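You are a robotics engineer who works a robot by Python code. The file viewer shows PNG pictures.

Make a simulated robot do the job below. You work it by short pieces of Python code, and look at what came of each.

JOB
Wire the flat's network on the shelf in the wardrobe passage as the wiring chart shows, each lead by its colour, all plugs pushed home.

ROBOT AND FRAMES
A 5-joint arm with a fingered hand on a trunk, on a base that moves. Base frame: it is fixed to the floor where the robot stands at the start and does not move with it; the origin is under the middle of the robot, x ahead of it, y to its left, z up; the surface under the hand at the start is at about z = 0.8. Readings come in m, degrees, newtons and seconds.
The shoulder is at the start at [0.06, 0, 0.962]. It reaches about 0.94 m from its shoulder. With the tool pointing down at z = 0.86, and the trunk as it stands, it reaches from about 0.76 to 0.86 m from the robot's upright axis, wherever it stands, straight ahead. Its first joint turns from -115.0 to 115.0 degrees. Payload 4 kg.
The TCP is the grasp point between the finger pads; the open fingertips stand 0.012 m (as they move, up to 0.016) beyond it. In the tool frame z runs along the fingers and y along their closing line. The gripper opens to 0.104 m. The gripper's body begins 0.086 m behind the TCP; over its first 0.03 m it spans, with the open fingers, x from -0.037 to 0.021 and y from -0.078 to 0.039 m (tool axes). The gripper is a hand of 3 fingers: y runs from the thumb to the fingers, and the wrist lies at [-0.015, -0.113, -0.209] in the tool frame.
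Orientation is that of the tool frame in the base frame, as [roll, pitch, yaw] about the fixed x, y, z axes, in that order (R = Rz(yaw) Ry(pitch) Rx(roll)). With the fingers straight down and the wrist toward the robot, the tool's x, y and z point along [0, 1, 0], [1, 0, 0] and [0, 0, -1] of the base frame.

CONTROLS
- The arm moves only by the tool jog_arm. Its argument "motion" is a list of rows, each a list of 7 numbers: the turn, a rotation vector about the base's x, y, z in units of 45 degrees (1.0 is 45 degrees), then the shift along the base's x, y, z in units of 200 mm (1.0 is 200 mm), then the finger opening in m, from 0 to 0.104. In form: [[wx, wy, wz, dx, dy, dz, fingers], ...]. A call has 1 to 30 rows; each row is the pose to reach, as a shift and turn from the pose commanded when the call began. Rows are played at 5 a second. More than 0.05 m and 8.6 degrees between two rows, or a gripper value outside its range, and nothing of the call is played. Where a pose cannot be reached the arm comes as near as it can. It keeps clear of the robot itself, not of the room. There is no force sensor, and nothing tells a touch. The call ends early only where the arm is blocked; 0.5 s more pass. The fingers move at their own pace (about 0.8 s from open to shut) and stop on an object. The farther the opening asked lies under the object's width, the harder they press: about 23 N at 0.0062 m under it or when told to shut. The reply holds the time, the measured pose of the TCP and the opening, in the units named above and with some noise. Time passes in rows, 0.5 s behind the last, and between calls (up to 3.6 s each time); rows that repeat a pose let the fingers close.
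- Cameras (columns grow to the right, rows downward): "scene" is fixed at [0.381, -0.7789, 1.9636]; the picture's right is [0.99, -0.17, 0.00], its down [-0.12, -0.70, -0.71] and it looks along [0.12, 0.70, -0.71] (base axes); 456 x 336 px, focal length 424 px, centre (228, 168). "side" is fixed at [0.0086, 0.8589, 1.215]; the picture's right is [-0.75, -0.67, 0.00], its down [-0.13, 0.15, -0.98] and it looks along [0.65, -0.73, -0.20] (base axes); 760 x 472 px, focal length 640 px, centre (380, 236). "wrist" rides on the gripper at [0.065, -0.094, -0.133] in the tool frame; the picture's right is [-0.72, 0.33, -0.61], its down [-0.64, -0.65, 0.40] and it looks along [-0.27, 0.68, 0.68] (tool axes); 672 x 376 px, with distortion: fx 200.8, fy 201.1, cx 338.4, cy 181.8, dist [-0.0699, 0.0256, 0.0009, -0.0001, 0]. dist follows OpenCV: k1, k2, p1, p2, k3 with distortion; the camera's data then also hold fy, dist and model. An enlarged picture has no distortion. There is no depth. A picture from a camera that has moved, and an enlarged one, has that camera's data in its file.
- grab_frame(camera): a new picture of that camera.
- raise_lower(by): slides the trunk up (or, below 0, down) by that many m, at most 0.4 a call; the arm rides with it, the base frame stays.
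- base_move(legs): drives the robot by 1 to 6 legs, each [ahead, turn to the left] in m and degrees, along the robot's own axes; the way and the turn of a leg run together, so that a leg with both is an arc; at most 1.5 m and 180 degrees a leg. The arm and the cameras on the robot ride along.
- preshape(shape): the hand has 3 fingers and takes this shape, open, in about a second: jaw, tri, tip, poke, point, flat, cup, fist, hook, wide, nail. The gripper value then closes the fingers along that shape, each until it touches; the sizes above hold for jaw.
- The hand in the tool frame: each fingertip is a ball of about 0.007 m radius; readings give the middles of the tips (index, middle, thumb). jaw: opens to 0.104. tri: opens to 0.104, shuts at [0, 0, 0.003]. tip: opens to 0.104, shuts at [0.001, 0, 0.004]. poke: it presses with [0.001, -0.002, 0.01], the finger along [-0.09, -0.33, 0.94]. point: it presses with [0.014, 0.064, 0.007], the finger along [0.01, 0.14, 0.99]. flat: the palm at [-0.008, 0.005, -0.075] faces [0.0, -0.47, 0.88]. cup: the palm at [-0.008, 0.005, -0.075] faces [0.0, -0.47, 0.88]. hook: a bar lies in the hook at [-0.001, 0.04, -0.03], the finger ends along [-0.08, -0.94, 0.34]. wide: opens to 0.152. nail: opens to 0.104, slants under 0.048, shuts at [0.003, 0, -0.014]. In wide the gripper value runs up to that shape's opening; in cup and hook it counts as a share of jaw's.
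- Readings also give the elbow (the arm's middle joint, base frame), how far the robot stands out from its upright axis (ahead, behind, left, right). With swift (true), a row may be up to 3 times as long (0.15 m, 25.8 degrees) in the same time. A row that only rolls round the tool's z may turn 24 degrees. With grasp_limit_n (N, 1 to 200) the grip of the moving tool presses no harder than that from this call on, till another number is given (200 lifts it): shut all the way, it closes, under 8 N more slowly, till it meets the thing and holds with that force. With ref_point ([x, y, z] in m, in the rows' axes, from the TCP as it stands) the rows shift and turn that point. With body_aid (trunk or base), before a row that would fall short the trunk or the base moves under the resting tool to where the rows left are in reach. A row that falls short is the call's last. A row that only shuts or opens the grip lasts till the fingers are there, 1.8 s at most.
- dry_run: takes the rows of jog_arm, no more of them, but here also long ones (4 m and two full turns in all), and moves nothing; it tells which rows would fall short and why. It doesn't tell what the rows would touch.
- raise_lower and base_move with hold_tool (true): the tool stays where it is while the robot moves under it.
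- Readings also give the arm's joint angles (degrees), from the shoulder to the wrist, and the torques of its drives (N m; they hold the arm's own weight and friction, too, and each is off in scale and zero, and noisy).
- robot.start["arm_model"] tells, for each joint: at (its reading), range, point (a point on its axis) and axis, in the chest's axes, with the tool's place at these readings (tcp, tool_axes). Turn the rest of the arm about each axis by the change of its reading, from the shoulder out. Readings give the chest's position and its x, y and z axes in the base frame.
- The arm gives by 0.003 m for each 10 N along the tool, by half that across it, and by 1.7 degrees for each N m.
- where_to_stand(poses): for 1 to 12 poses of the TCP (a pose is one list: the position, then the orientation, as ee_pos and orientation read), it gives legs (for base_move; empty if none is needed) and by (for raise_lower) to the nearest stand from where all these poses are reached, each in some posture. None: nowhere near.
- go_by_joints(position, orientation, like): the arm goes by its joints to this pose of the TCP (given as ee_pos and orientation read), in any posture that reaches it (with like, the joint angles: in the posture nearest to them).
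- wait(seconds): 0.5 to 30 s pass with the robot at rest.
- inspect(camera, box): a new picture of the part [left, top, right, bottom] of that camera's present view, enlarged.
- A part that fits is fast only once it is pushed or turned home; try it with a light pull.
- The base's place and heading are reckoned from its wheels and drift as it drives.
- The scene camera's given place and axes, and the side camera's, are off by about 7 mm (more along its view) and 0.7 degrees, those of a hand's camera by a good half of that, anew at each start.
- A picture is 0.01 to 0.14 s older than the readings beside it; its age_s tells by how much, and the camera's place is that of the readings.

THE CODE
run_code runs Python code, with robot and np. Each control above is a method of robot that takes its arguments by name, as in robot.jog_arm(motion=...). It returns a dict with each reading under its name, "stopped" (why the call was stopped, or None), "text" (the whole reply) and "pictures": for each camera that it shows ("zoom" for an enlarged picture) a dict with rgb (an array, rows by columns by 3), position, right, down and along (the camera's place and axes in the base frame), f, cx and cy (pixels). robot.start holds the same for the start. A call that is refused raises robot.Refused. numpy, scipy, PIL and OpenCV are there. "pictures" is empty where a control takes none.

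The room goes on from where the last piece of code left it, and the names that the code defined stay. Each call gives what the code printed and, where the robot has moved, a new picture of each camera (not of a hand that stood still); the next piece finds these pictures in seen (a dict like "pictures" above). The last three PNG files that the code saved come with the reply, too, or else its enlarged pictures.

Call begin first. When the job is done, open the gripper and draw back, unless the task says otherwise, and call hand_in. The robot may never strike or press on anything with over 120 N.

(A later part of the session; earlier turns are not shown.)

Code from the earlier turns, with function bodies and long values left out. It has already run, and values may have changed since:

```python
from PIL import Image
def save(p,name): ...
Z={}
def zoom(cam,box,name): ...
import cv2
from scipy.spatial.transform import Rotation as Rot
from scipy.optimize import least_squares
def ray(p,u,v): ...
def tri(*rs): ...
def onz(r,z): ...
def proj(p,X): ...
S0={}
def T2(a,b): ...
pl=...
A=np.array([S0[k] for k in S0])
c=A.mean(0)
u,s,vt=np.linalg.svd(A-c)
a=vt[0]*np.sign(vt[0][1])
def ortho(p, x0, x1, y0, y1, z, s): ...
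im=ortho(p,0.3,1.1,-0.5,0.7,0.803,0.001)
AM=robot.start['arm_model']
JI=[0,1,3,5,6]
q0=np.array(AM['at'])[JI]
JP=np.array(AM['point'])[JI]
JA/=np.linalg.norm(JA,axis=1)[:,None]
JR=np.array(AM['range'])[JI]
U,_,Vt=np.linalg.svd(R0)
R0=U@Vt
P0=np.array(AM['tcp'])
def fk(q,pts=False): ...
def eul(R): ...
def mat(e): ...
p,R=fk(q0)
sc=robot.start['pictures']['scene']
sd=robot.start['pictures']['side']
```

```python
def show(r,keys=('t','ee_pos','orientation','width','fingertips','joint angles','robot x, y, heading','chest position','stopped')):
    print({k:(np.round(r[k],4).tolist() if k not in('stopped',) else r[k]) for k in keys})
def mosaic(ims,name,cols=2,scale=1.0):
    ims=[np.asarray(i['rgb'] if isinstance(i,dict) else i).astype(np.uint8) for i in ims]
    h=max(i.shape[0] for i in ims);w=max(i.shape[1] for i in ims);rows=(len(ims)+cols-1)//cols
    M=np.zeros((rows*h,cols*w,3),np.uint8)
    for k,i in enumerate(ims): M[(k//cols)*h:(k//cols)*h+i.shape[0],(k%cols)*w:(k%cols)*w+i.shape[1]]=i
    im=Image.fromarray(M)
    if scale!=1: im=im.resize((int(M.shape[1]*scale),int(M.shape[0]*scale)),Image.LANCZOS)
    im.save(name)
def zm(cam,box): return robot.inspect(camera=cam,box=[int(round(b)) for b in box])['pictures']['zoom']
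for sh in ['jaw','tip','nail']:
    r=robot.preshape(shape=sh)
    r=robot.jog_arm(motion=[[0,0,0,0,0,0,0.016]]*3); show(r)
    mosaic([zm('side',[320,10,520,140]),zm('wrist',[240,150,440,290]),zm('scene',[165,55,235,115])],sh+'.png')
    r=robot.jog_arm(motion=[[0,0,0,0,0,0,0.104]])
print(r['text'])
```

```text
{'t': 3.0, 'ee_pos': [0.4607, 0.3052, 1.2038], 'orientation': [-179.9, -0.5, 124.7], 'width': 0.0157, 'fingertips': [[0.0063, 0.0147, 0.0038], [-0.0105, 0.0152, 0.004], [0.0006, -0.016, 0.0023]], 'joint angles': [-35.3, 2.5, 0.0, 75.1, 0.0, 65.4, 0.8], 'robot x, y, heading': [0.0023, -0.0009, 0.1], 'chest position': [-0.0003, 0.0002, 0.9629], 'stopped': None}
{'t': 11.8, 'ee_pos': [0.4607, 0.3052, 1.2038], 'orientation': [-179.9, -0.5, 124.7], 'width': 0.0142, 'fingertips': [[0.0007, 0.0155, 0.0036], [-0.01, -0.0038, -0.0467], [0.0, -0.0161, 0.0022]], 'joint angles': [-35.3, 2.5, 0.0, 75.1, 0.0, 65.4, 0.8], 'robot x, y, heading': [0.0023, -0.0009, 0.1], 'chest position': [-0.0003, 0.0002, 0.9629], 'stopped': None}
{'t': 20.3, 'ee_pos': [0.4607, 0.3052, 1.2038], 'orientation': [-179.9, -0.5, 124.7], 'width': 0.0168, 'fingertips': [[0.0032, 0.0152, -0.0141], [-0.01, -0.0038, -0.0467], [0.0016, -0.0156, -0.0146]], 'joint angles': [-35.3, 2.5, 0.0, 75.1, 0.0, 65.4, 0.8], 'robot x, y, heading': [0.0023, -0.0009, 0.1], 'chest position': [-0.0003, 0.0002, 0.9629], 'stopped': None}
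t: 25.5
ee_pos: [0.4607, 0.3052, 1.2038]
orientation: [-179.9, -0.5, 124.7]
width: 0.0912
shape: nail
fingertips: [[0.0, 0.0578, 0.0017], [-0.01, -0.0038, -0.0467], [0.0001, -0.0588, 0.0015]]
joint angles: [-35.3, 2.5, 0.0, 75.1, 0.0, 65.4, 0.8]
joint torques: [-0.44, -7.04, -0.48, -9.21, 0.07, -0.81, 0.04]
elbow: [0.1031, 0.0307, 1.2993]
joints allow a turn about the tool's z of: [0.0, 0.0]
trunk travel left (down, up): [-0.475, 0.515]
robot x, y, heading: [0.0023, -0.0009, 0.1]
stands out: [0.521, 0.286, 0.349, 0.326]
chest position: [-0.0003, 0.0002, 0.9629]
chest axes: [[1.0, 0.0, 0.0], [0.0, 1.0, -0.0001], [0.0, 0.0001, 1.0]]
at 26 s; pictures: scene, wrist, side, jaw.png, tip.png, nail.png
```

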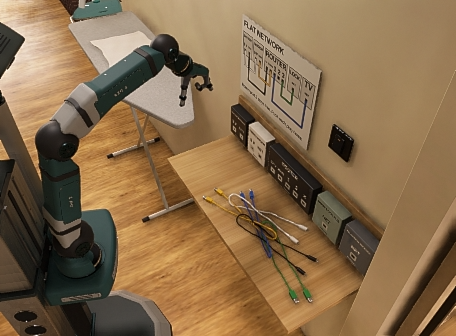

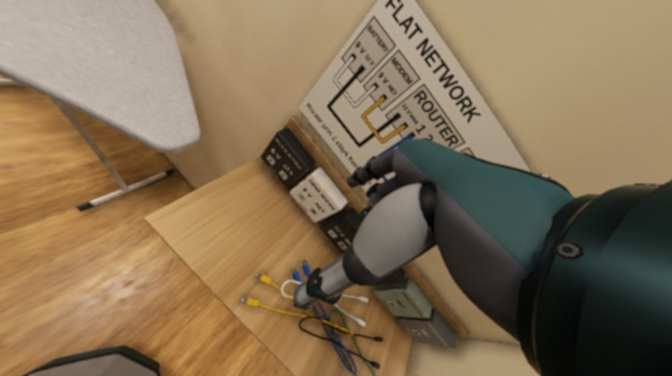

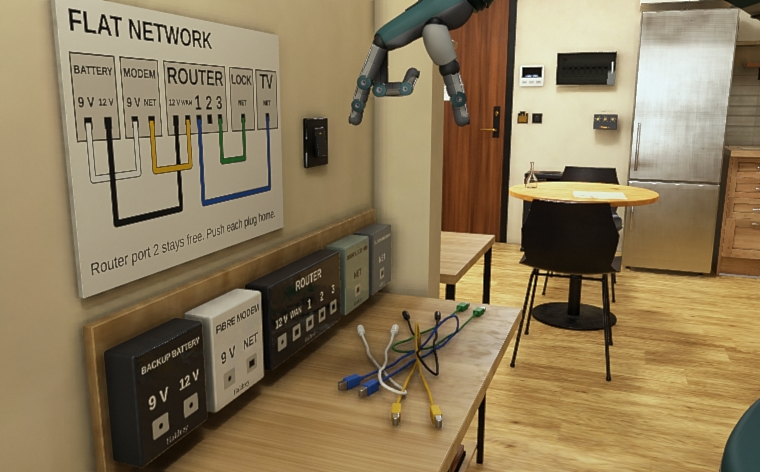

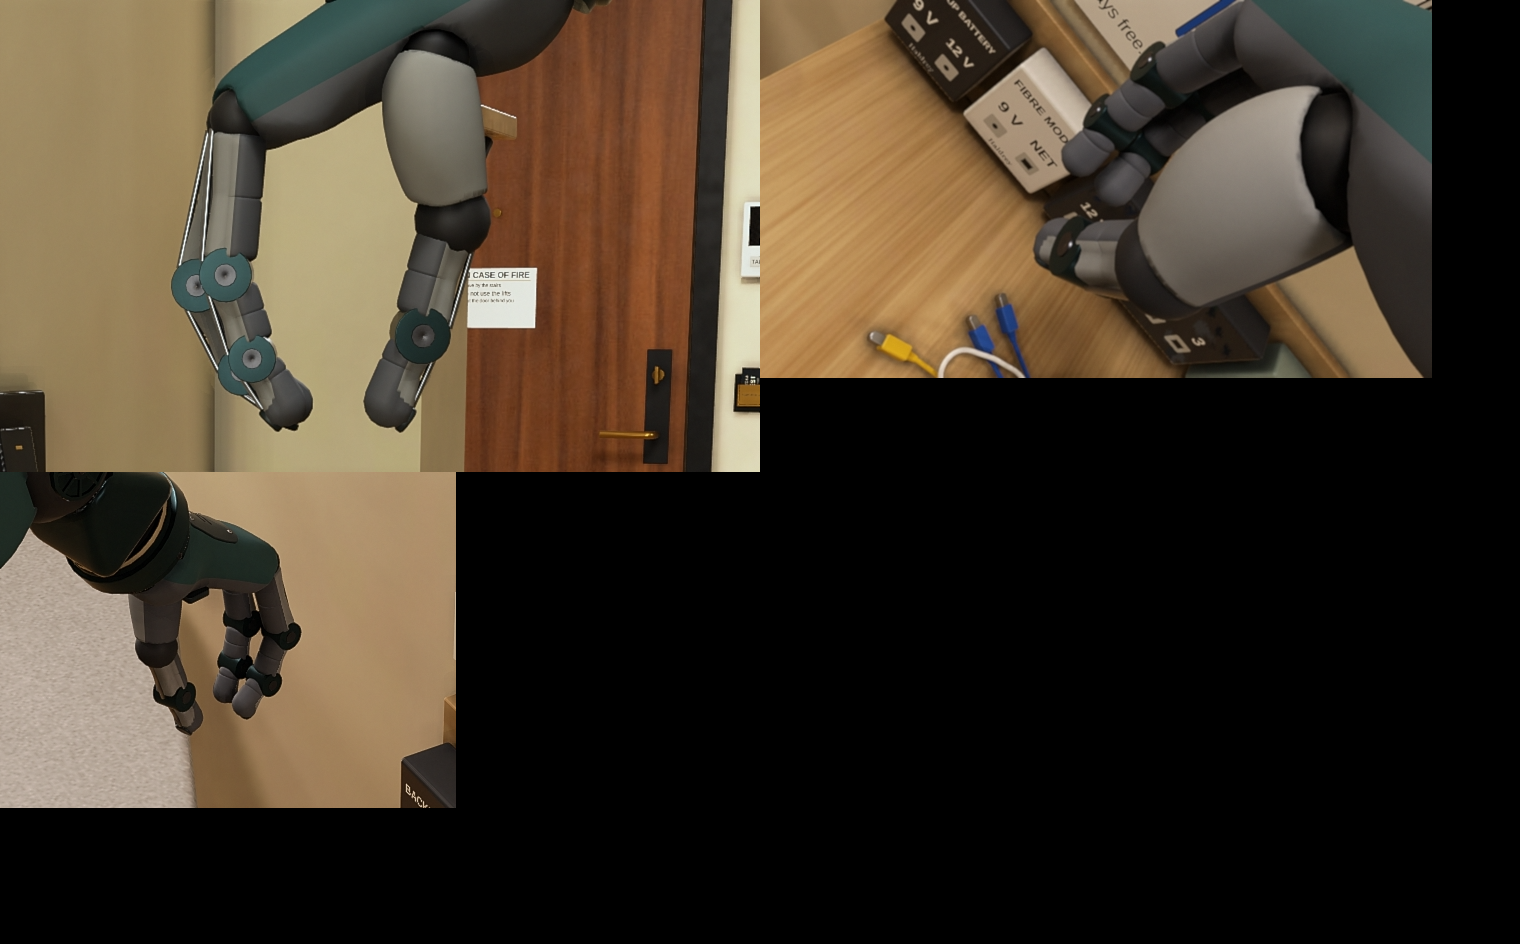

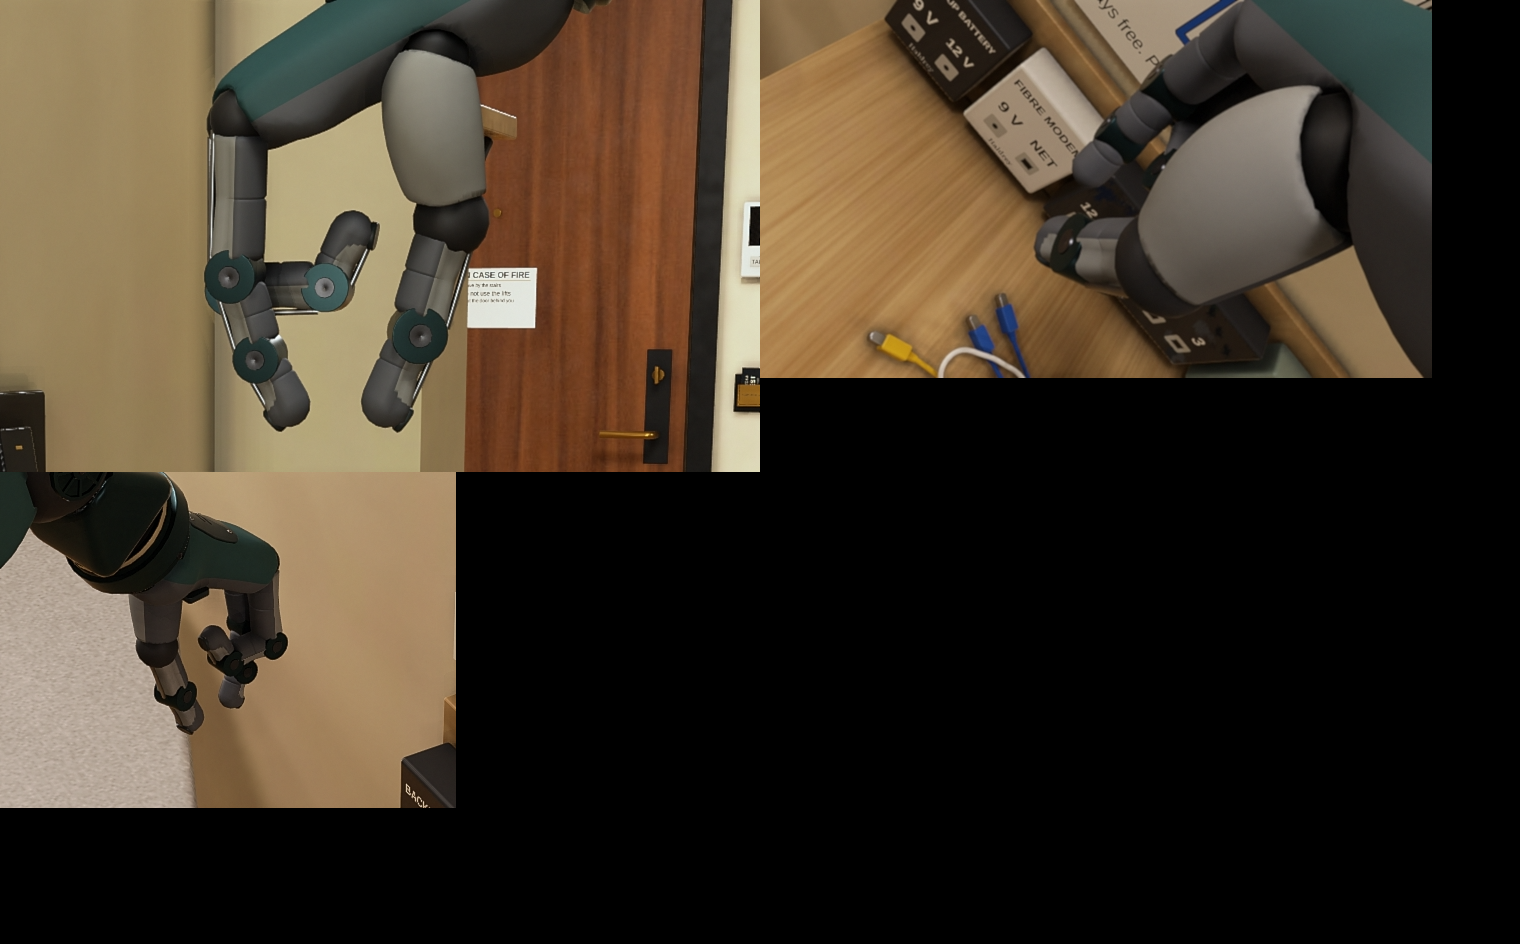

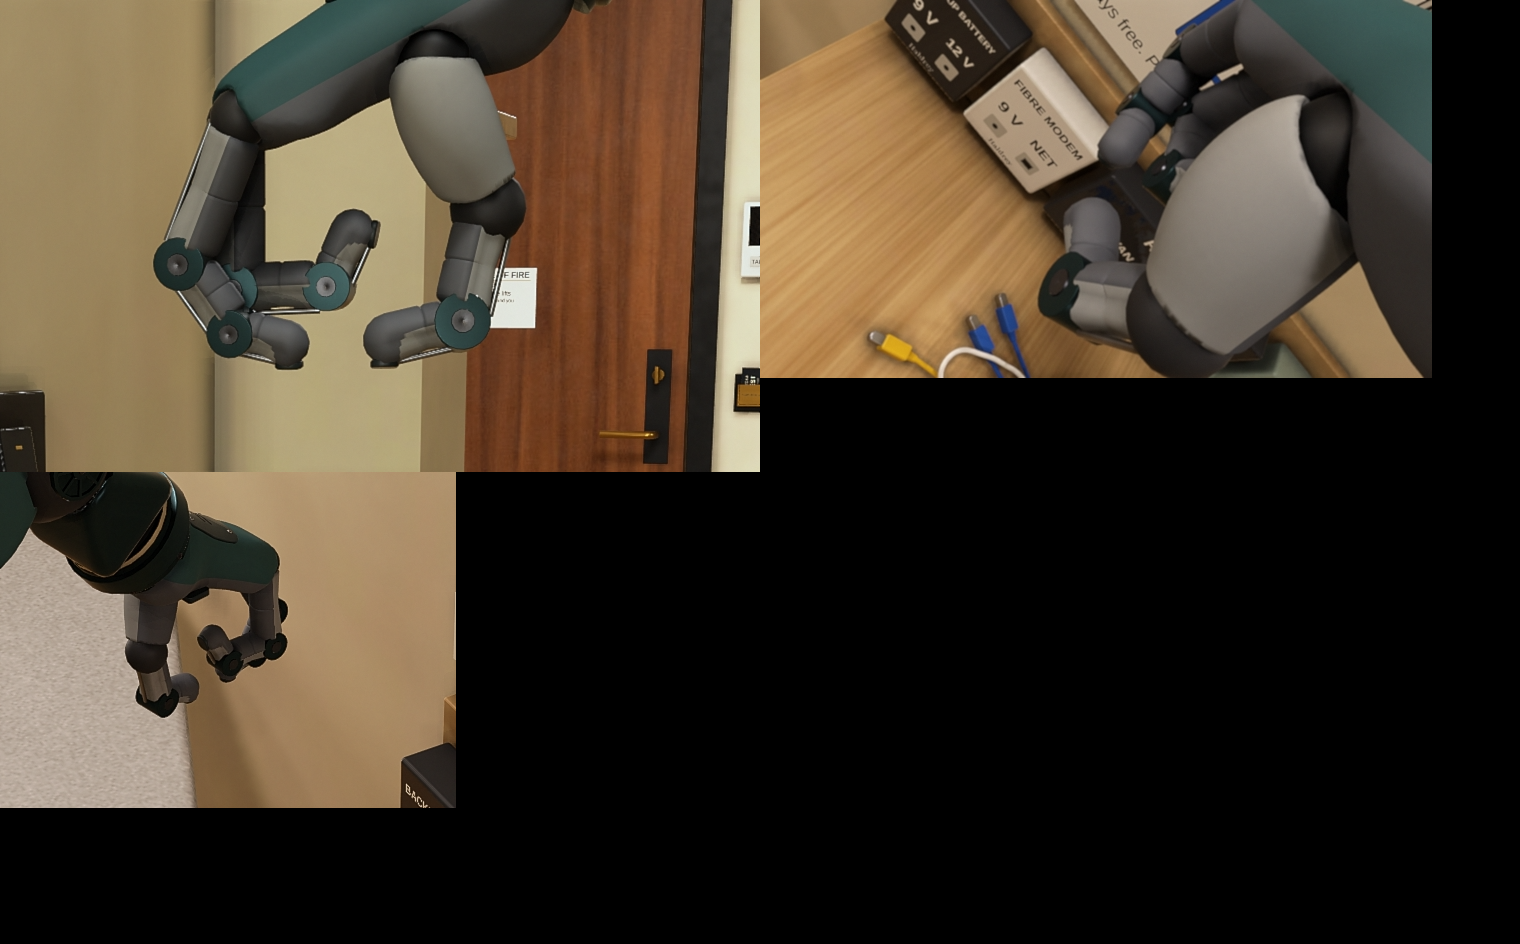

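```python
TH=np.radians(20.93); NV=np.array([np.cos(TH),np.sin(TH),0]); AV=np.array([-np.sin(TH),np.cos(TH),0]); UP=np.array([0,0,1.])
RS=np.stack([NV,AV,UP],1)
def na(X): return np.asarray(X)@RS
def xyz(s): return RS@np.asarray(s,float)
def vline(uv1,uv2):
    o1,d1=ray(sd,*uv1);o2,d2=ray(sc,*uv2)
    t=np.linalg.solve(np.array([d1[:2],-d2[:2]]).T,(o2-o1)[:2]); return na(o1+t[0]*d1)
print('pillar FL',vline((431,250),(376,252)),'FR',vline((441,250),(425,252)))
for k in S0: print(k,na(S0[k]))
print('corner',na(onz(ray(sc,167.5,158),0.797)),na(onz(ray(sc,288,332),0.797)), na(onz(ray(sd,521,309),0.797)))
ST={'r':r}
def upd(r): ST['r']=r; return r
def qnow(): return np.array(ST['r']['joint angles'])[JI]
def chest():
    r=ST['r']; C=np.array(r['chest axes']).T; U,_,Vt=np.linalg.svd(C); return np.array(r['chest position']),U@Vt
def FK(q,ch=None):
    c,C=ch or chest(); p,R=fk(q); return c+C@p,C@R
def meas(r=None):
    r=r or ST['r']; return np.array(r['ee_pos']),mat(r['orientation'])
def ik(p,R,q=None,W=None,ch=None):
    q=qnow() if q is None else q
    W=np.eye(3) if W is None else W
    def f(q):
        pp,RR=FK(q,ch); return np.r_[(pp-p)*1000,W@Rot.from_matrix(RR@R.T).as_rotvec()*10]
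    s=least_squares(f,np.clip(q,JR[:,0]+.01,JR[:,1]-.01),bounds=(JR[:,0],JR[:,1]))
    pp,RR=FK(s.x,ch); return s.x,np.linalg.norm(pp-p),np.degrees(Rot.from_matrix(RR@R.T).as_rotvec())
def ikb(p,beta,roll,q=None,ch=None):
    # beta: depression of the roll axis below horizontal
    q=qnow() if q is None else q
    b0=np.degrees(np.arcsin(-JA[4][2]))
    def full(x): return np.array([x[0],x[1],x[2],q0[3]+(beta-b0)-(x[1]-q0[1])-(x[2]-q0[2]),roll])
    s=least_squares(lambda x:(FK(full(x),ch)[0]-p)*1000,np.clip(q[:3],JR[:3,0]+.01,JR[:3,1]-.01),bounds=(JR[:3,0],JR[:3,1]))
    return full(s.x),np.linalg.norm(s.fun)/1000
def beta(q): return np.degrees(np.arcsin(-JA[4][2]))+(q[1:4]-q0[1:4]).sum()
print(beta(q0))
for X,b,ro in [((0.55,0.1,1.0),70,0),((0.55,0.1,0.95),80,0),((0.6,0.1,0.95),60,0)]:
    q,e=ikb(np.array(X),b,ro); print(q,e,eul(FK(q)[1]))
```

```text
pillar FL [ 0.7009 -0.532   0.8984] FR [ 0.7052 -0.6314  0.8768]
B9 [0.7758 0.2723 0.8623]
B12 [0.7757 0.2187 0.8625]
M9 [0.7755 0.1379 0.8626]
MN [0.7755 0.0844 0.8629]
R12 [ 0.7756 -0.0012  0.8627]
RW [ 0.7757 -0.0468  0.8624]
R1 [ 0.7756 -0.0926  0.8626]
R2 [ 0.7757 -0.1386  0.8626]
R3 [ 0.7758 -0.1842  0.8628]
LK [ 0.7755 -0.2965  0.8627]
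TV [ 0.7758 -0.4309  0.8624]
corner [0.4913 0.3179 0.797 ] [ 0.4857 -0.5018  0.797 ] [ 0.4939 -0.4961  0.797 ]
53.004255387066195
[-9.7934 10.8636 94.1817 54.9605  0.    ] 2.326341149472306e-16 [-162.9987   -0.0009   99.7889]
[-9.7933 19.2709 90.216  60.5188  0.    ] 1.8875832159447664e-16 [-152.9987   -0.0002   99.7889]
[-8.9062 14.8237 99.159  36.0231  0.    ] 1.6929194754159589e-15 [-172.9987   -0.0017   98.9018]
at 26 s; pictures: none, as the robot has not moved
```

```python
HAND=np.array([[0,0,0.003,0.008],[0,0.03,-0.035,0.012],[0,-0.04,-0.05,0.014],[-0.018,0.015,-0.037,0.009],[0,0.03,-0.085,0.024],[0,-0.03,-0.105,0.03],[-0.015,-0.06,-0.14,0.04],[-0.015,-0.113,-0.209,0.05],[0.065,-0.094,-0.133,0.03]])
LOC={'R':np.eye(3),'t':np.zeros(3)}  # world = R@odom+t
def toW(p): return LOC['R']@p+LOC['t']
def toO(p): return LOC['R'].T@(np.asarray(p)-LOC['t'])
ZT=0.797
def boxd(s,lo,hi):
    d=np.maximum(np.array(lo)-s,s-np.array(hi)); return np.linalg.norm(np.maximum(d,0))+min(d.max(),0)
OBS={'shelf':([0.487,-0.505,ZT-0.025],[0.85,0.32,ZT]),'dev':([0.7756,-0.50,0.81],[0.85,0.31,0.95]),'board':([0.812,-0.51,0.79],[0.85,0.325,0.975]),'wall':([0.828,-0.6,0],[1.0,3,3]),'pillar':([0.695,-0.64,0],[1,-0.525,3]),'iron':([0.44,0.40,0.0],[0.85,1.9,0.92])}
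def clear(q,ch=None,skip0=True):
    c,C=ch or chest(); p,R,J=fk(q,True); p=c+C@p;R=C@R;J=[c+C@j for j in J]
    sp=[(p+R@h[:3],h[3],'h%d'%i) for i,h in enumerate(HAND)][1 if skip0 else 0:]
    for t in np.linspace(0,1,5): sp+= [(J[1]*(1-t)+J[2]*t,0.065,'upper'),(J[2]*(1-t)+J[3]*t,0.06,'fore')]
    return min((round(boxd(na(toW(x)),*OBS[o])-rr,4),nm,o) for x,rr,nm in sp for o in OBS)
GR={'w':0.104}
def playq(qs,grip=None,mincl=0.004,hold=0,**kw):
    # qs: list of joint vectors; first is the present one
    if grip is not None: GR['w']=grip
    cl=min(clear(q) for q in qs[1:])
    if cl[0]<mincl and cl[0]<clear(qs[0])[0]-0.001: raise Exception('clearance %s'%(cl,))
    Ps=[FK(q) for q in qs]
    i=0
    while i<len(qs)-1:
        j=min(i+30-hold,len(qs)-1); p0,R0_=Ps[i]
        rows=[list(Rot.from_matrix(R@R0_.T).as_rotvec(degrees=True)/45)+list((p-p0)/0.2)+[GR['w']] for p,R in Ps[i+1:j+1]]
        if j==len(qs)-1: rows+=[rows[-1]]*hold
        r=upd(robot.jog_arm(motion=[[float(v) for v in x] for x in rows],**kw))
        if r['stopped'] or 'short' in r['text']: print('!!',r['stopped'],r['text'][:600]); return r
        i=j
    return r
def path(p1,b1,r1,step=0.025,ang=5,q=None):
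    q=qnow() if q is None else q
    p0=FK(q)[0]; b0=beta(q); r0=q[4]
    qe,e=ikb(p1,b1,r1,q)
    if e>1e-4: raise Exception('unreachable %s %s'%(qe,e))
    n=int(max(1,np.ceil(np.linalg.norm(p1-p0)/step),np.ceil(np.sqrt((b1-b0)**2+(abs(r1-r0)+abs(qe[0]-q[0]))**2)/ang)))
    qs=[q]
    for k in range(1,n+1):
        t=k/n; qq,e=ikb(p0+(p1-p0)*t,b0+(b1-b0)*t,r0+(r1-r0)*t,qs[-1])
        if e>1e-4 or abs(qq[3])>115 or abs(qq[4])>172: raise Exception('path unreachable %s %s'%(qq,e))
        qs.append(qq)
    return qs
def go(p1,b1=None,r1=None,grip=None,step=0.025,ang=5,**kw):
    # p1 in reading (odometry) coordinates
    q=qnow(); b1=beta(q) if b1 is None else b1; r1=q[4] if r1 is None else r1
    off=meas()[0]-FK(q)[0]
    return playq(path(np.asarray(p1,float)-off,b1,r1,step,ang),grip,**kw)
upd(robot.preshape(shape='tip'))
r=go([0.62,0.12,0.93],80,0,grip=0.016); show(r); print(r['text']); print(FK(qnow())[0],eul(FK(qnow())[1]),beta(qnow()))
```

```text
{'t': 32.1, 'ee_pos': [0.6215, 0.1201, 0.9292], 'orientation': [-152.9, 0.0, 100.5], 'width': 0.0156, 'fingertips': [[-0.0002, 0.0155, 0.0039], [-0.01, -0.0038, -0.0467], [-0.0001, -0.016, 0.0032]], 'joint angles': [-10.5, 33.1, 0.0, 72.4, 0.0, 64.6, 0.1], 'robot x, y, heading': [0.0023, -0.0009, 0.1], 'chest position': [-0.0005, 0.0002, 0.963], 'stopped': None}
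t: 32.1
ee_pos: [0.6215, 0.1201, 0.9292]
orientation: [-152.9, 0.0, 100.5]
width: 0.0156
shape: tip
fingertips: [[-0.0002, 0.0155, 0.0039], [-0.01, -0.0038, -0.0467], [-0.0001, -0.016, 0.0032]]
joint angles: [-10.5, 33.1, 0.0, 72.4, 0.0, 64.6, 0.1]
joint torques: [-0.53, -12.77, -0.21, -8.48, 0.01, -0.37, -0.02]
elbow: [0.2748, 0.0378, 1.2275]
joints allow a turn about the tool's z of: [0.0, 0.0]
trunk travel left (down, up): [-0.475, 0.515]
robot x, y, heading: [0.0023, -0.0009, 0.1]
stands out: [0.701, 0.286, 0.326, 0.326]
chest position: [-0.0005, 0.0002, 0.963]
chest axes: [[1.0, 0.0, 0.0002], [0.0, 1.0, -0.0001], [-0.0002, 0.0001, 1.0]]
[0.6212 0.1196 0.9304] [-152.9157   -0.0153  100.3971] 80.0942553870662
at 32 s; pictures: scene, wrist, side
```

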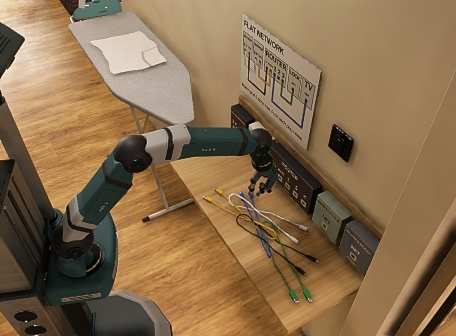

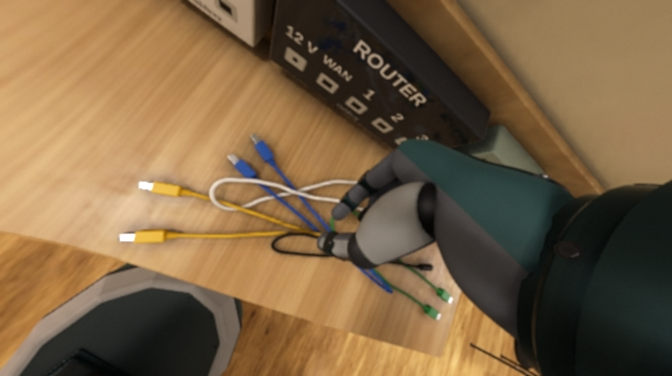

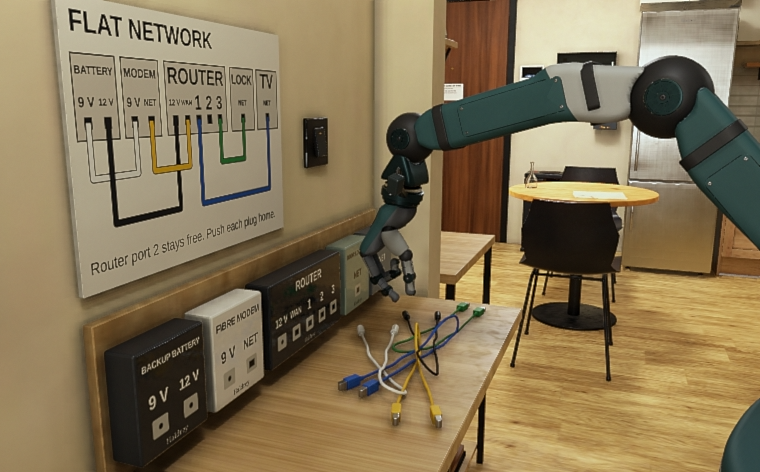

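```python
SZ={'wrist':(672,376),'side':(760,472),'scene':(456,336)}
CAMT={}
def wcam():
    # wrist camera as reported, for the present pose
    p,R=meas(); c=dict(CAMT); c['position']=p+R@CAMT['position']
    for k in('right','down','along'): c[k]=R@CAMT[k]
    return c
w=seen['wrist']; p,R=meas()
CAMT={k:v for k,v in w.items() if k!='rgb'}
CAMT['position']=R.T@(w['position']-p)
for k in('right','down','along'): CAMT[k]=R.T@w[k]
print(CAMT)
def look(cam,X,mag=6):
    c={'wrist':wcam(),'side':sd,'scene':sc}[cam]
    u,v=proj(c,toO(X) if cam=='wrist' else X); W,H=SZ[cam]; w=W/mag/2;h=H/mag/2
    u=np.clip(u,w,W-w);v=np.clip(v,h,H-h)
    return zm(cam,[u-w,v-h,u+w,v+h])
a=look('wrist',[0.615,0.22,0.805],6);b=look('wrist',[0.5,0.235,0.805],5);c=look('wrist',S0['RW'],6);d=look('wrist',S0['R1'],3)
print({k:v for k,v in a.items() if k!='rgb'})
mosaic([a,b,c,d],'m.png')
```

```text
{'position': array([ 0.0652, -0.0936, -0.1325]), 'right': array([-0.7206,  0.3257, -0.6121]), 'down': array([-0.6395, -0.6533,  0.4052]), 'along': array([-0.2679,  0.6835,  0.6791]), 'f': 200.8, 'cx': 338.4, 'cy': 181.8, 'fy': 201.1, 'dist': array([-0.0699,  0.0256,  0.0009, -0.0001,  0.    ]), 'model': 'radial', 'age_s': 0.034}
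{'position': array([0.5871, 0.18  , 1.0898]), 'right': array([ 0.6906, -0.6049,  0.3965]), 'down': array([-0.6368, -0.7684, -0.0631]), 'along': array([ 0.3429, -0.2089, -0.9159]), 'f': 1151.2, 'cx': 863.5, 'cy': 327.7, 'age_s': 0.034}
at 32 s; pictures: m.png
```

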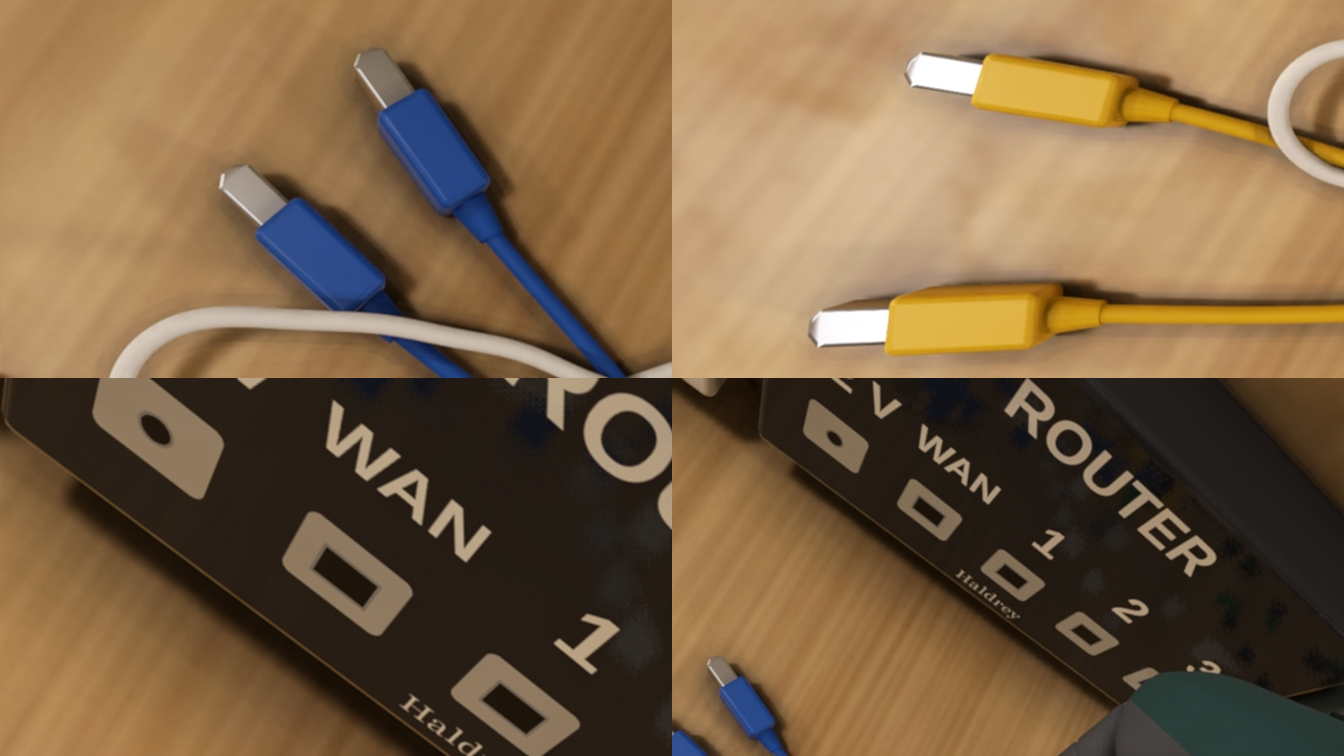

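```python
def projm(p,X):
    X=np.asarray(X,float)-p['position']; zc=X@p['along']; x=X@p['right']/zc; y=X@p['down']/zc
    return proj(p,X+p['position'])
def rect(p,C,er,eu,w,h,s,grid=None):
    W=int(round(w/s));H=int(round(h/s))
    uu,vv=np.meshgrid((np.arange(W)-W/2)*s,(H/2-np.arange(H))*s)
    X=np.asarray(C)+uu[...,None]*np.asarray(er)+vv[...,None]*np.asarray(eu)
    uv=(proj(p,X.reshape(-1,3))-0.5).astype(np.float32)
    im=cv2.remap(np.asarray(p['rgb']).astype(np.uint8),uv[0].reshape(H,W),uv[1].reshape(H,W),cv2.INTER_CUBIC)
    if grid:
        ov=im.copy()
        for k in range(-int(w/2/grid),int(w/2/grid)+1): cv2.line(ov,(int(round(W/2+k*grid/s)),0),(int(round(W/2+k*grid/s)),H),(0,255,255) if k else (255,0,0),1)
        for k in range(-int(h/2/grid),int(h/2/grid)+1): cv2.line(ov,(0,int(round(H/2+k*grid/s))),(W,int(round(H/2+k*grid/s))),(0,255,255) if k else (255,0,0),1)
        im=cv2.addWeighted(im,0.6,ov,0.4,0)
    return im
i1=rect(c,S0['RW'],-AV,UP,0.12,0.05,0.0002,0.005)
i2=rect(Z['c2'],S0['RW'],-AV,UP,0.12,0.05,0.0002,0.005)
i3=rect(a,[0.618,0.22,0.813],[0,-1,0],[1,0,0],0.12,0.08,0.0002,0.005)
g=zm('scene',[270,270,346,326]); i4=rect(g,[0.70,-0.193,0.809],[0,-1,0],[1,0,0],0.12,0.08,0.0002,0.005)
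i5=rect(Z['q1'],[0.636,0.22,0.806],[0,-1,0],UP,0.12,0.05,0.0002,0.005)
i6=rect(Z['p3'],[0.75,-0.095,0.805],[0,-1,0],[1,0,0],0.12,0.10,0.0002,0.005)
mosaic([i1,i2,i3,i4,i5,i6],'m.png')
```

```text
at 32 s; pictures: m.png
```

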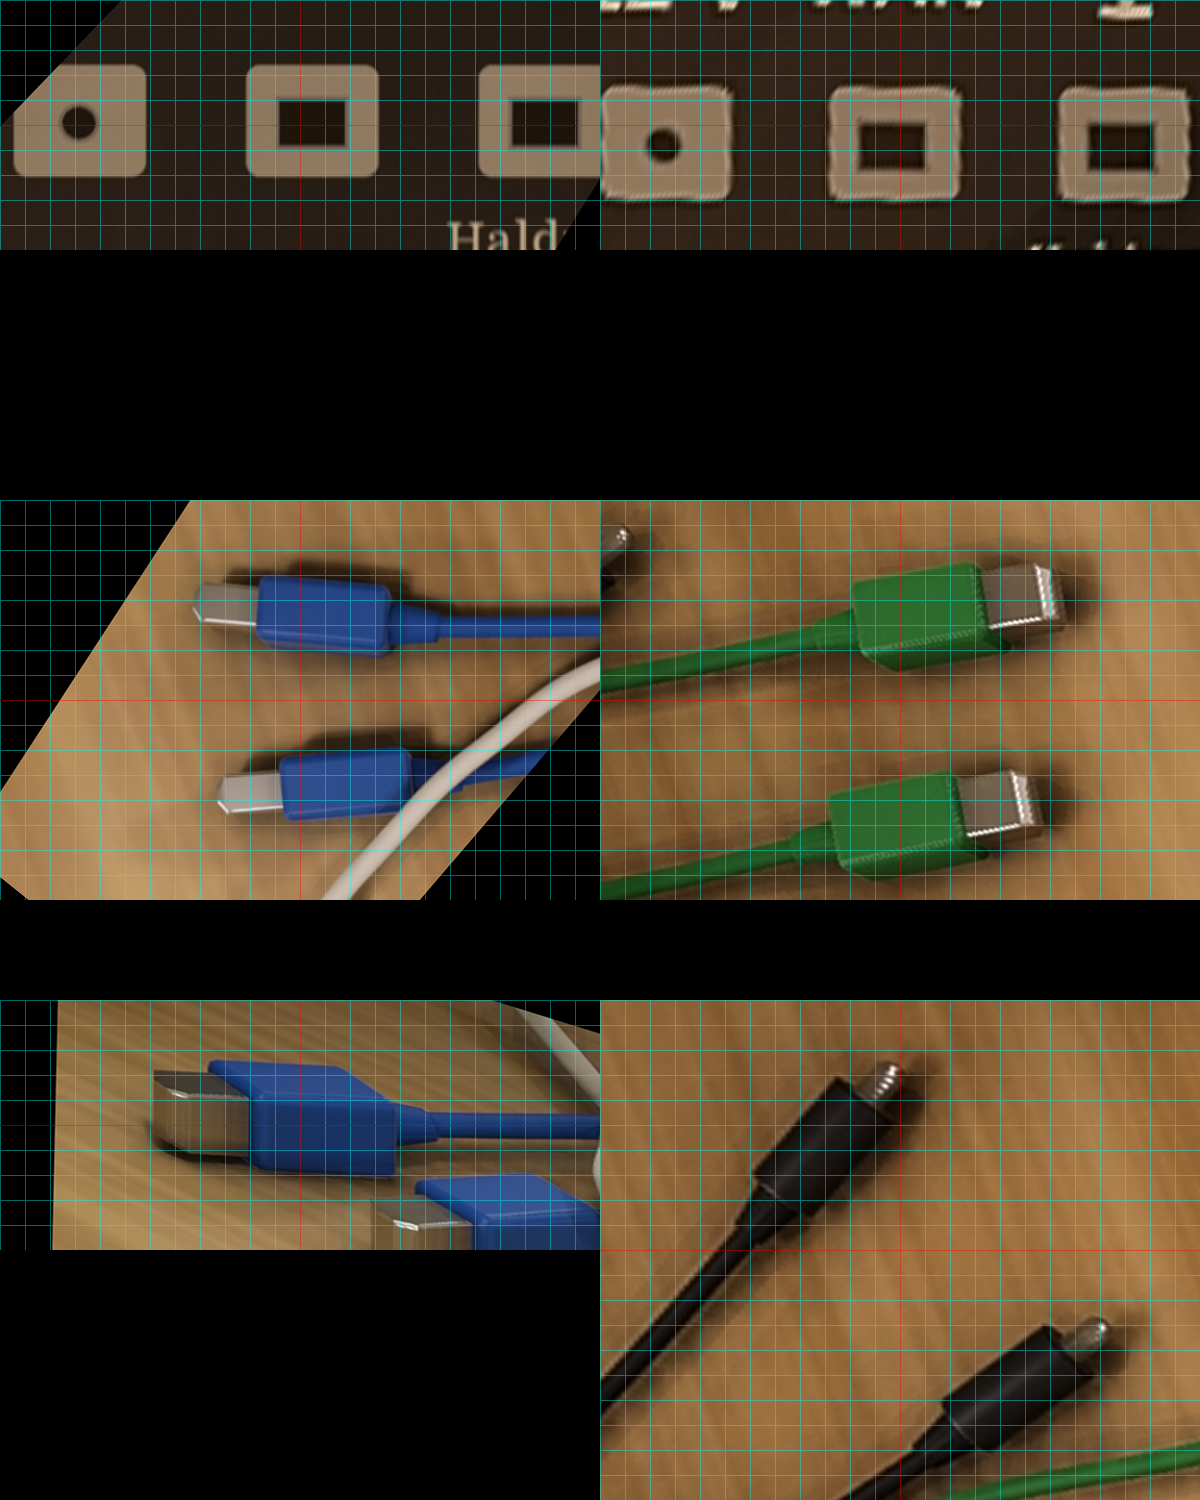

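```python
SK=dict(S0)
def plane_pt(C,er,eu,W,H,s,x,y): return np.asarray(C)+(x-W/2)*s*np.asarray(er)+(H/2-y)*s*np.asarray(eu)
def findsock(p,k,C=None,er=None,rad=0.012):
    C=SK[k] if C is None else C; er=-AV if er is None else er
    s=0.0002; w=0.024+2*rad;h=0.020+2*rad
    im=rect(p,C,er,UP,w,h,s); g=im.astype(np.float32).mean(2); H,W=g.shape
    T=np.ones((100,120),np.float32)
    if k in('B9','B12','M9','R12'): cv2.circle(T,(60,50),17,0,-1)
    else: T[26:74,27:93]=0
    m=cv2.matchTemplate(g,T,cv2.TM_CCOEFF_NORMED); _,sc_,_,(x,y)=cv2.minMaxLoc(m)
    sub=g[y+12:y+88,x+12:x+108]; hi=np.median(g[y:y+100,x:x+120][T>0]); lo=np.median(g[y:y+100,x:x+120][T==0])
    wgt=np.clip((hi-sub)/(hi-lo+1e-6),0,1); wgt=np.clip((wgt-0.3)/0.4,0,1)
    yy,xx=np.mgrid[:sub.shape[0],:sub.shape[1]]
    cx=x+12+(wgt*xx).sum()/(wgt.sum()+1e-9); cy=y+12+(wgt*yy).sum()/(wgt.sum()+1e-9)
    X=plane_pt(C,er,UP,W,H,s,cx,cy)
    return proj(p,X),sc_,X
CAL=[]
def collect():
    out=[]; c=wcam()
    for k in SK:
        u,v=proj(c,SK[k]); d=(SK[k]-c['position']); 
        if d@c['along']<0.45*np.linalg.norm(d) or not(20<u<650 and 20<v<356): continue
        if u>330 and v>130: continue
        if d@NV<0.25*np.linalg.norm(d): continue
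        p=look('wrist',SK[k],5); uv,s,X=findsock(p,k)
        if s>0.85:
            CAL.append((k,{a:b for a,b in p.items() if a!='rgb'},uv,meas(),qnow())); out.append((k,round(s,2),np.round((X-SK[k])@RS*1000,1)[1:].tolist()))
    print(out)
FH=[]
def handpics():
    p,R=meas(); FH.append((p,R,np.array(ST['r']['fingertips']),look('side',p,6),look('scene',p,6),look('wrist',p,6)))
collect(); handpics()
for s_,b_,r_ in [((0.62,-0.28,0.93),60,0),((0.64,-0.15,0.92),45,-50),((0.64,0.1,0.92),40,-30)]:
    r=go(xyz(s_),b_,r_); show(r,('ee_pos','orientation','joint angles','chest position')); collect(); handpics()
```

```text
[('R12', 0.96, [-1.3, 0.2]), ('RW', 0.97, [-2.3, 0.4]), ('R1', 0.97, [-2.9, 0.4]), ('R2', 0.97, [-3.5, 0.3])]
{'ee_pos': [0.6804, -0.0413, 0.9291], 'orientation': [-173.0, 0.1, 85.2], 'joint angles': [5.1, 27.7, 0.0, 83.6, 0.0, 38.8, -0.3], 'chest position': [-0.0001, 0.0001, 0.9629]}
[('R1', 0.97, [0.2, -3.4]), ('R2', 0.97, [-1.1, -3.2]), ('R3', 0.97, [-2.4, -3.4]), ('LK', 0.97, [-5.2, -2.6])]
{'ee_pos': [0.6513, 0.0888, 0.919], 'orientation': [-176.1, 32.7, 139.9], 'joint angles': [-10.2, 17.5, 0.0, 105.9, 0.0, 11.4, -49.7], 'chest position': [-0.0002, 0.0001, 0.9629]}
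[('R12', 0.96, [-1.5, 3.4]), ('RW', 0.97, [-2.3, 3.5])]
{'ee_pos': [0.5608, 0.3229, 0.9219], 'orientation': [171.1, 22.6, 143.7], 'joint angles': [-33.2, 16.0, 0.0, 109.5, 0.0, 4.5, -30.1], 'chest position': [-0.0003, 0.0003, 0.9629]}
[('B9', 0.96, [1.3, 4.2]), ('B12', 0.96, [0.4, 4.0])]
at 40 s; pictures: scene, wrist, side, 072_zoom.png, 073_zoom.png, 074_zoom.png
```

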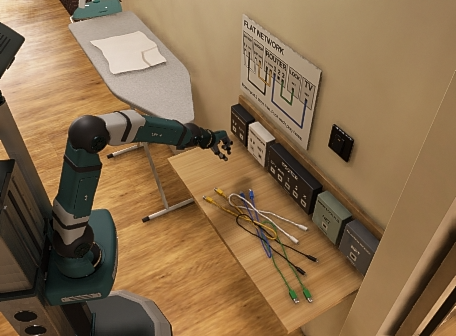

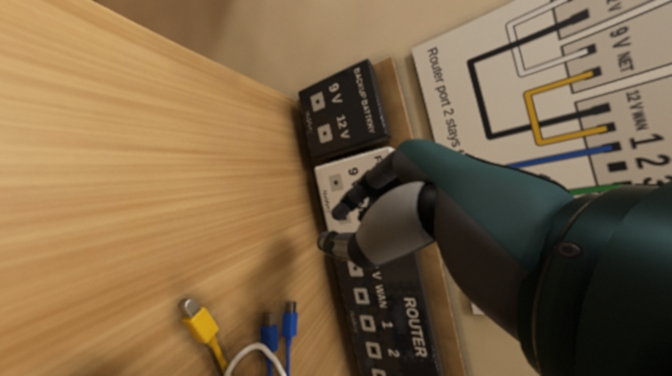

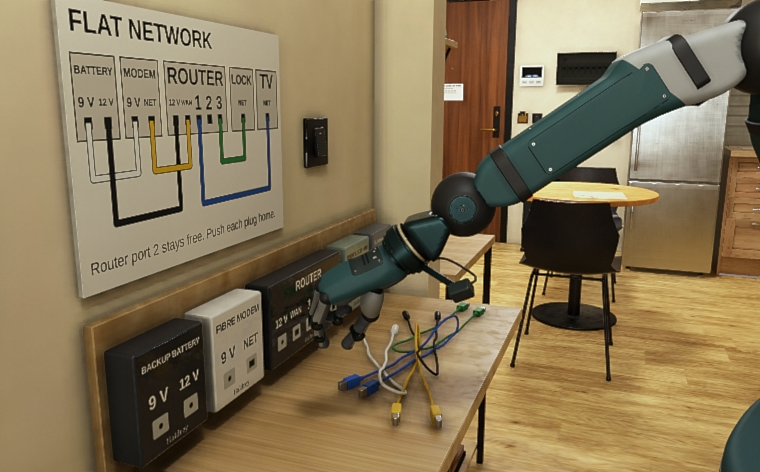

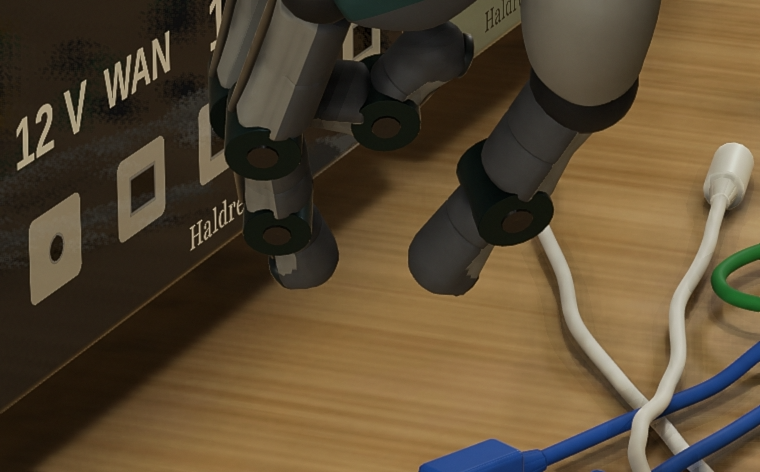

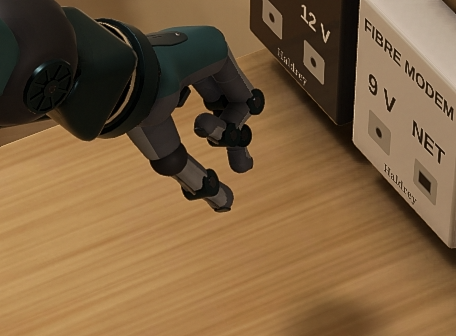

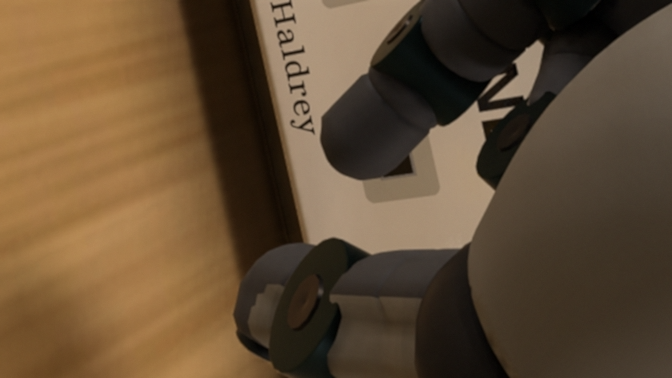

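```python
def Rgrasp(psi,phi,roll=0,mirror=False):
    # tool orientation for a plug heading psi (deg, world), fingers pitched phi, then rolled about the plug axis
    p=np.array([np.cos(np.radians(psi)),np.sin(np.radians(psi)),0]); f=np.radians(phi)
    z=-np.cos(f)*UP+np.sin(f)*p; x=np.sin(f)*UP+np.cos(f)*p
    if mirror: x=-x
    R=np.stack([x,np.cross(z,x),z],1)
    return Rot.from_rotvec(p*np.radians(roll)).as_matrix()@R
WT=R0.T@JA[4]
def hbr(R):
    w=R@WT; h=np.degrees(np.arctan2(w[1],w[0])); b=np.degrees(np.arcsin(-w[2]))
    l=np.array([-np.sin(np.radians(h)),np.cos(np.radians(h)),0]); x=R[:,0]
    return h,b,np.degrees(np.arctan2(np.cross(l,x)@w,l@x))
for ph in (30,40,45,50,60):
    print(ph,'A',np.round(hbr(Rgrasp(0,ph)),1),'B',np.round(hbr(Rgrasp(0,ph,90)),1),"A'",np.round(hbr(Rgrasp(0,ph,0,True)),1))
def collect():
    out=[]; c=wcam()
    for k in SK:
        u,v=proj(c,SK[k]); d=(SK[k]-c['position']); 
        if d@c['along']<0.45*np.linalg.norm(d) or not(20<u<650 and 20<v<356): continue
        if (u>330 and 130<v<270) or (u>430 and v>130): continue
        if d@NV<0.25*np.linalg.norm(d): continue
        p=look('wrist',SK[k],5); uv,s,X=findsock(p,k)
        if s>0.93:
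            CAL.append((k,{a:b for a,b in p.items() if a!='rgb'},uv,meas(),qnow())); out.append((k,round(s,2),np.round((X-SK[k])@RS*1000,1)[1:].tolist()))
    print(out)
collect()
for s_,b_,r_ in [((0.66,0.08,0.90),35,20),((0.68,-0.1,0.91),35,60),((0.70,-0.33,0.90),35,60),((0.68,-0.38,0.92),35,0),((0.62,-0.3,0.95),70,60),((0.6,-0.2,0.96),70,110),((0.6,-0.2,0.96),60,-70),((0.66,-0.1,0.92),50,10)]:
    r=go(xyz(s_),b_,r_); show(r,('ee_pos','orientation','joint angles','chest position')); collect(); handpics()
mosaic([FH[-1][3]],'m.png',1,0.4)
```

```text
30 A [-56.4  43.8  43.8] B [ 60.  37. 180.] A' [ 56.4  43.8 -43.8]
40 A [-49.5  37.7  54.4] B [ 50.  37. 180.] A' [ 49.5  37.7 -54.4]
45 A [-46.8  34.4  59. ] B [ 45.  37. 180.] A' [ 46.8  34.4 -59. ]
50 A [-44.5  30.9  63.2] B [ 40.  37. 180.] A' [ 44.5  30.9 -63.2]
60 A [-41.   23.5  70.8] B [ 30.  37. 180.] A' [ 41.   23.5 -70.8]
[('B9', 0.96, [1.3, 4.2]), ('B12', 0.96, [0.4, 4.0]), ('RW', 0.96, [-1.4, 3.2]), ('R1', 0.96, [-1.3, 2.9]), ('R2', 0.96, [-1.1, 2.7])]
{'ee_pos': [0.5878, 0.3094, 0.8985], 'orientation': [163.8, -16.3, 106.1], 'joint angles': [-28.0, 19.5, 0.0, 113.1, 0.0, -7.4, 20.1], 'chest position': [-0.0003, 0.0002, 0.9629]}
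[('B9', 0.97, [0.7, -1.4]), ('B12', 0.97, [-0.6, -1.4]), ('M9', 0.96, [-1.9, -1.5]), ('MN', 0.97, [-3.0, -1.8])]
{'ee_pos': [0.6689, 0.1502, 0.9113], 'orientation': [-178.5, -45.4, 55.3], 'joint angles': [-10.3, 20.6, 0.0, 113.1, 0.0, -8.8, 60.2], 'chest position': [-0.0003, 0.0003, 0.9629]}
[('M9', 0.97, [5.0, -6.0]), ('MN', 0.97, [3.7, -6.3]), ('R12', 0.97, [2.0, -6.2]), ('RW', 0.97, [0.7, -5.9]), ('R1', 0.97, [-0.5, -6.2]), ('R2', 0.97, [-1.5, -6.1]), ('TV', 0.96, [-11.2, -6.2])]
{'ee_pos': [0.7744, -0.0575, 0.8993], 'orientation': [-179.0, -45.4, 37.9], 'joint angles': [7.6, 33.9, 0.0, 93.4, 0.0, -2.5, 59.9], 'chest position': [-0.0002, 0.0002, 0.9629]}
[('R3', 0.97, [2.0, -4.6]), ('LK', 0.97, [-0.8, -4.2])]
{'ee_pos': [0.7701, -0.1122, 0.9208], 'orientation': [161.7, 0.1, 79.9], 'joint angles': [10.3, 33.3, 0.0, 86.1, 0.0, 5.3, -0.1], 'chest position': [-0.0002, 0.0002, 0.9629]}
[('LK', 0.97, [-4.1, -2.3]), ('TV', 0.97, [-7.0, -1.4])]
{'ee_pos': [0.6863, -0.0591, 0.9483], 'orientation': [-153.3, -17.2, 22.5], 'joint angles': [8.8, 29.8, 0.0, 76.9, 0.0, 53.4, 60.3], 'chest position': [-0.0002, 0.0002, 0.9629]}
[('R1', 0.96, [7.4, -8.4]), ('R2', 0.97, [5.9, -8.2]), ('R3', 0.97, [4.4, -8.7]), ('LK', 0.97, [-0.1, -8.2]), ('TV', 0.96, [-5.7, -8.4])]
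{'ee_pos': [0.6317, 0.0273, 0.9618], 'orientation': [-135.8, -19.1, -21.2], 'joint angles': [0.1, 15.1, 0.0, 98.2, 0.0, 46.3, 109.9], 'chest position': [-0.0004, 0.0002, 0.9629]}
[('RW', 0.97, [6.1, -3.3]), ('R1', 0.97, [5.2, -3.2]), ('R2', 0.97, [4.7, -3.3]), ('R3', 0.97, [3.6, -3.6]), ('LK', 0.97, [1.0, -2.9]), ('TV', 0.97, [-2.4, -2.7])]
{'ee_pos': [0.6319, 0.0266, 0.9597], 'orientation': [-154.2, 28.4, 163.0], 'joint angles': [-5.5, 16.8, 0.0, 95.5, 0.0, 37.4, -70.4], 'chest position': [-0.0003, 0.0002, 0.9629]}
[('MN', 0.97, [0.8, 3.0]), ('R12', 0.96, [-0.3, 3.1]), ('RW', 0.96, [-1.1, 3.1]), ('R1', 0.97, [-1.5, 2.8]), ('TV', 0.96, [-3.5, 2.4])]
{'ee_pos': [0.6533, 0.1432, 0.9195], 'orientation': [177.5, -6.5, 93.8], 'joint angles': [-11.6, 21.0, 0.0, 98.9, 0.0, 20.2, 10.1], 'chest position': [-0.0002, 0.0002, 0.9629]}
[('M9', 0.97, [3.9, -2.5]), ('MN', 0.97, [2.0, -2.7]), ('R12', 0.96, [-0.4, -2.5]), ('RW', 0.97, [-1.9, -2.3]), ('R1', 0.97, [-2.9, -2.2])]
at 69 s; pictures: scene, wrist, side, m.png
```

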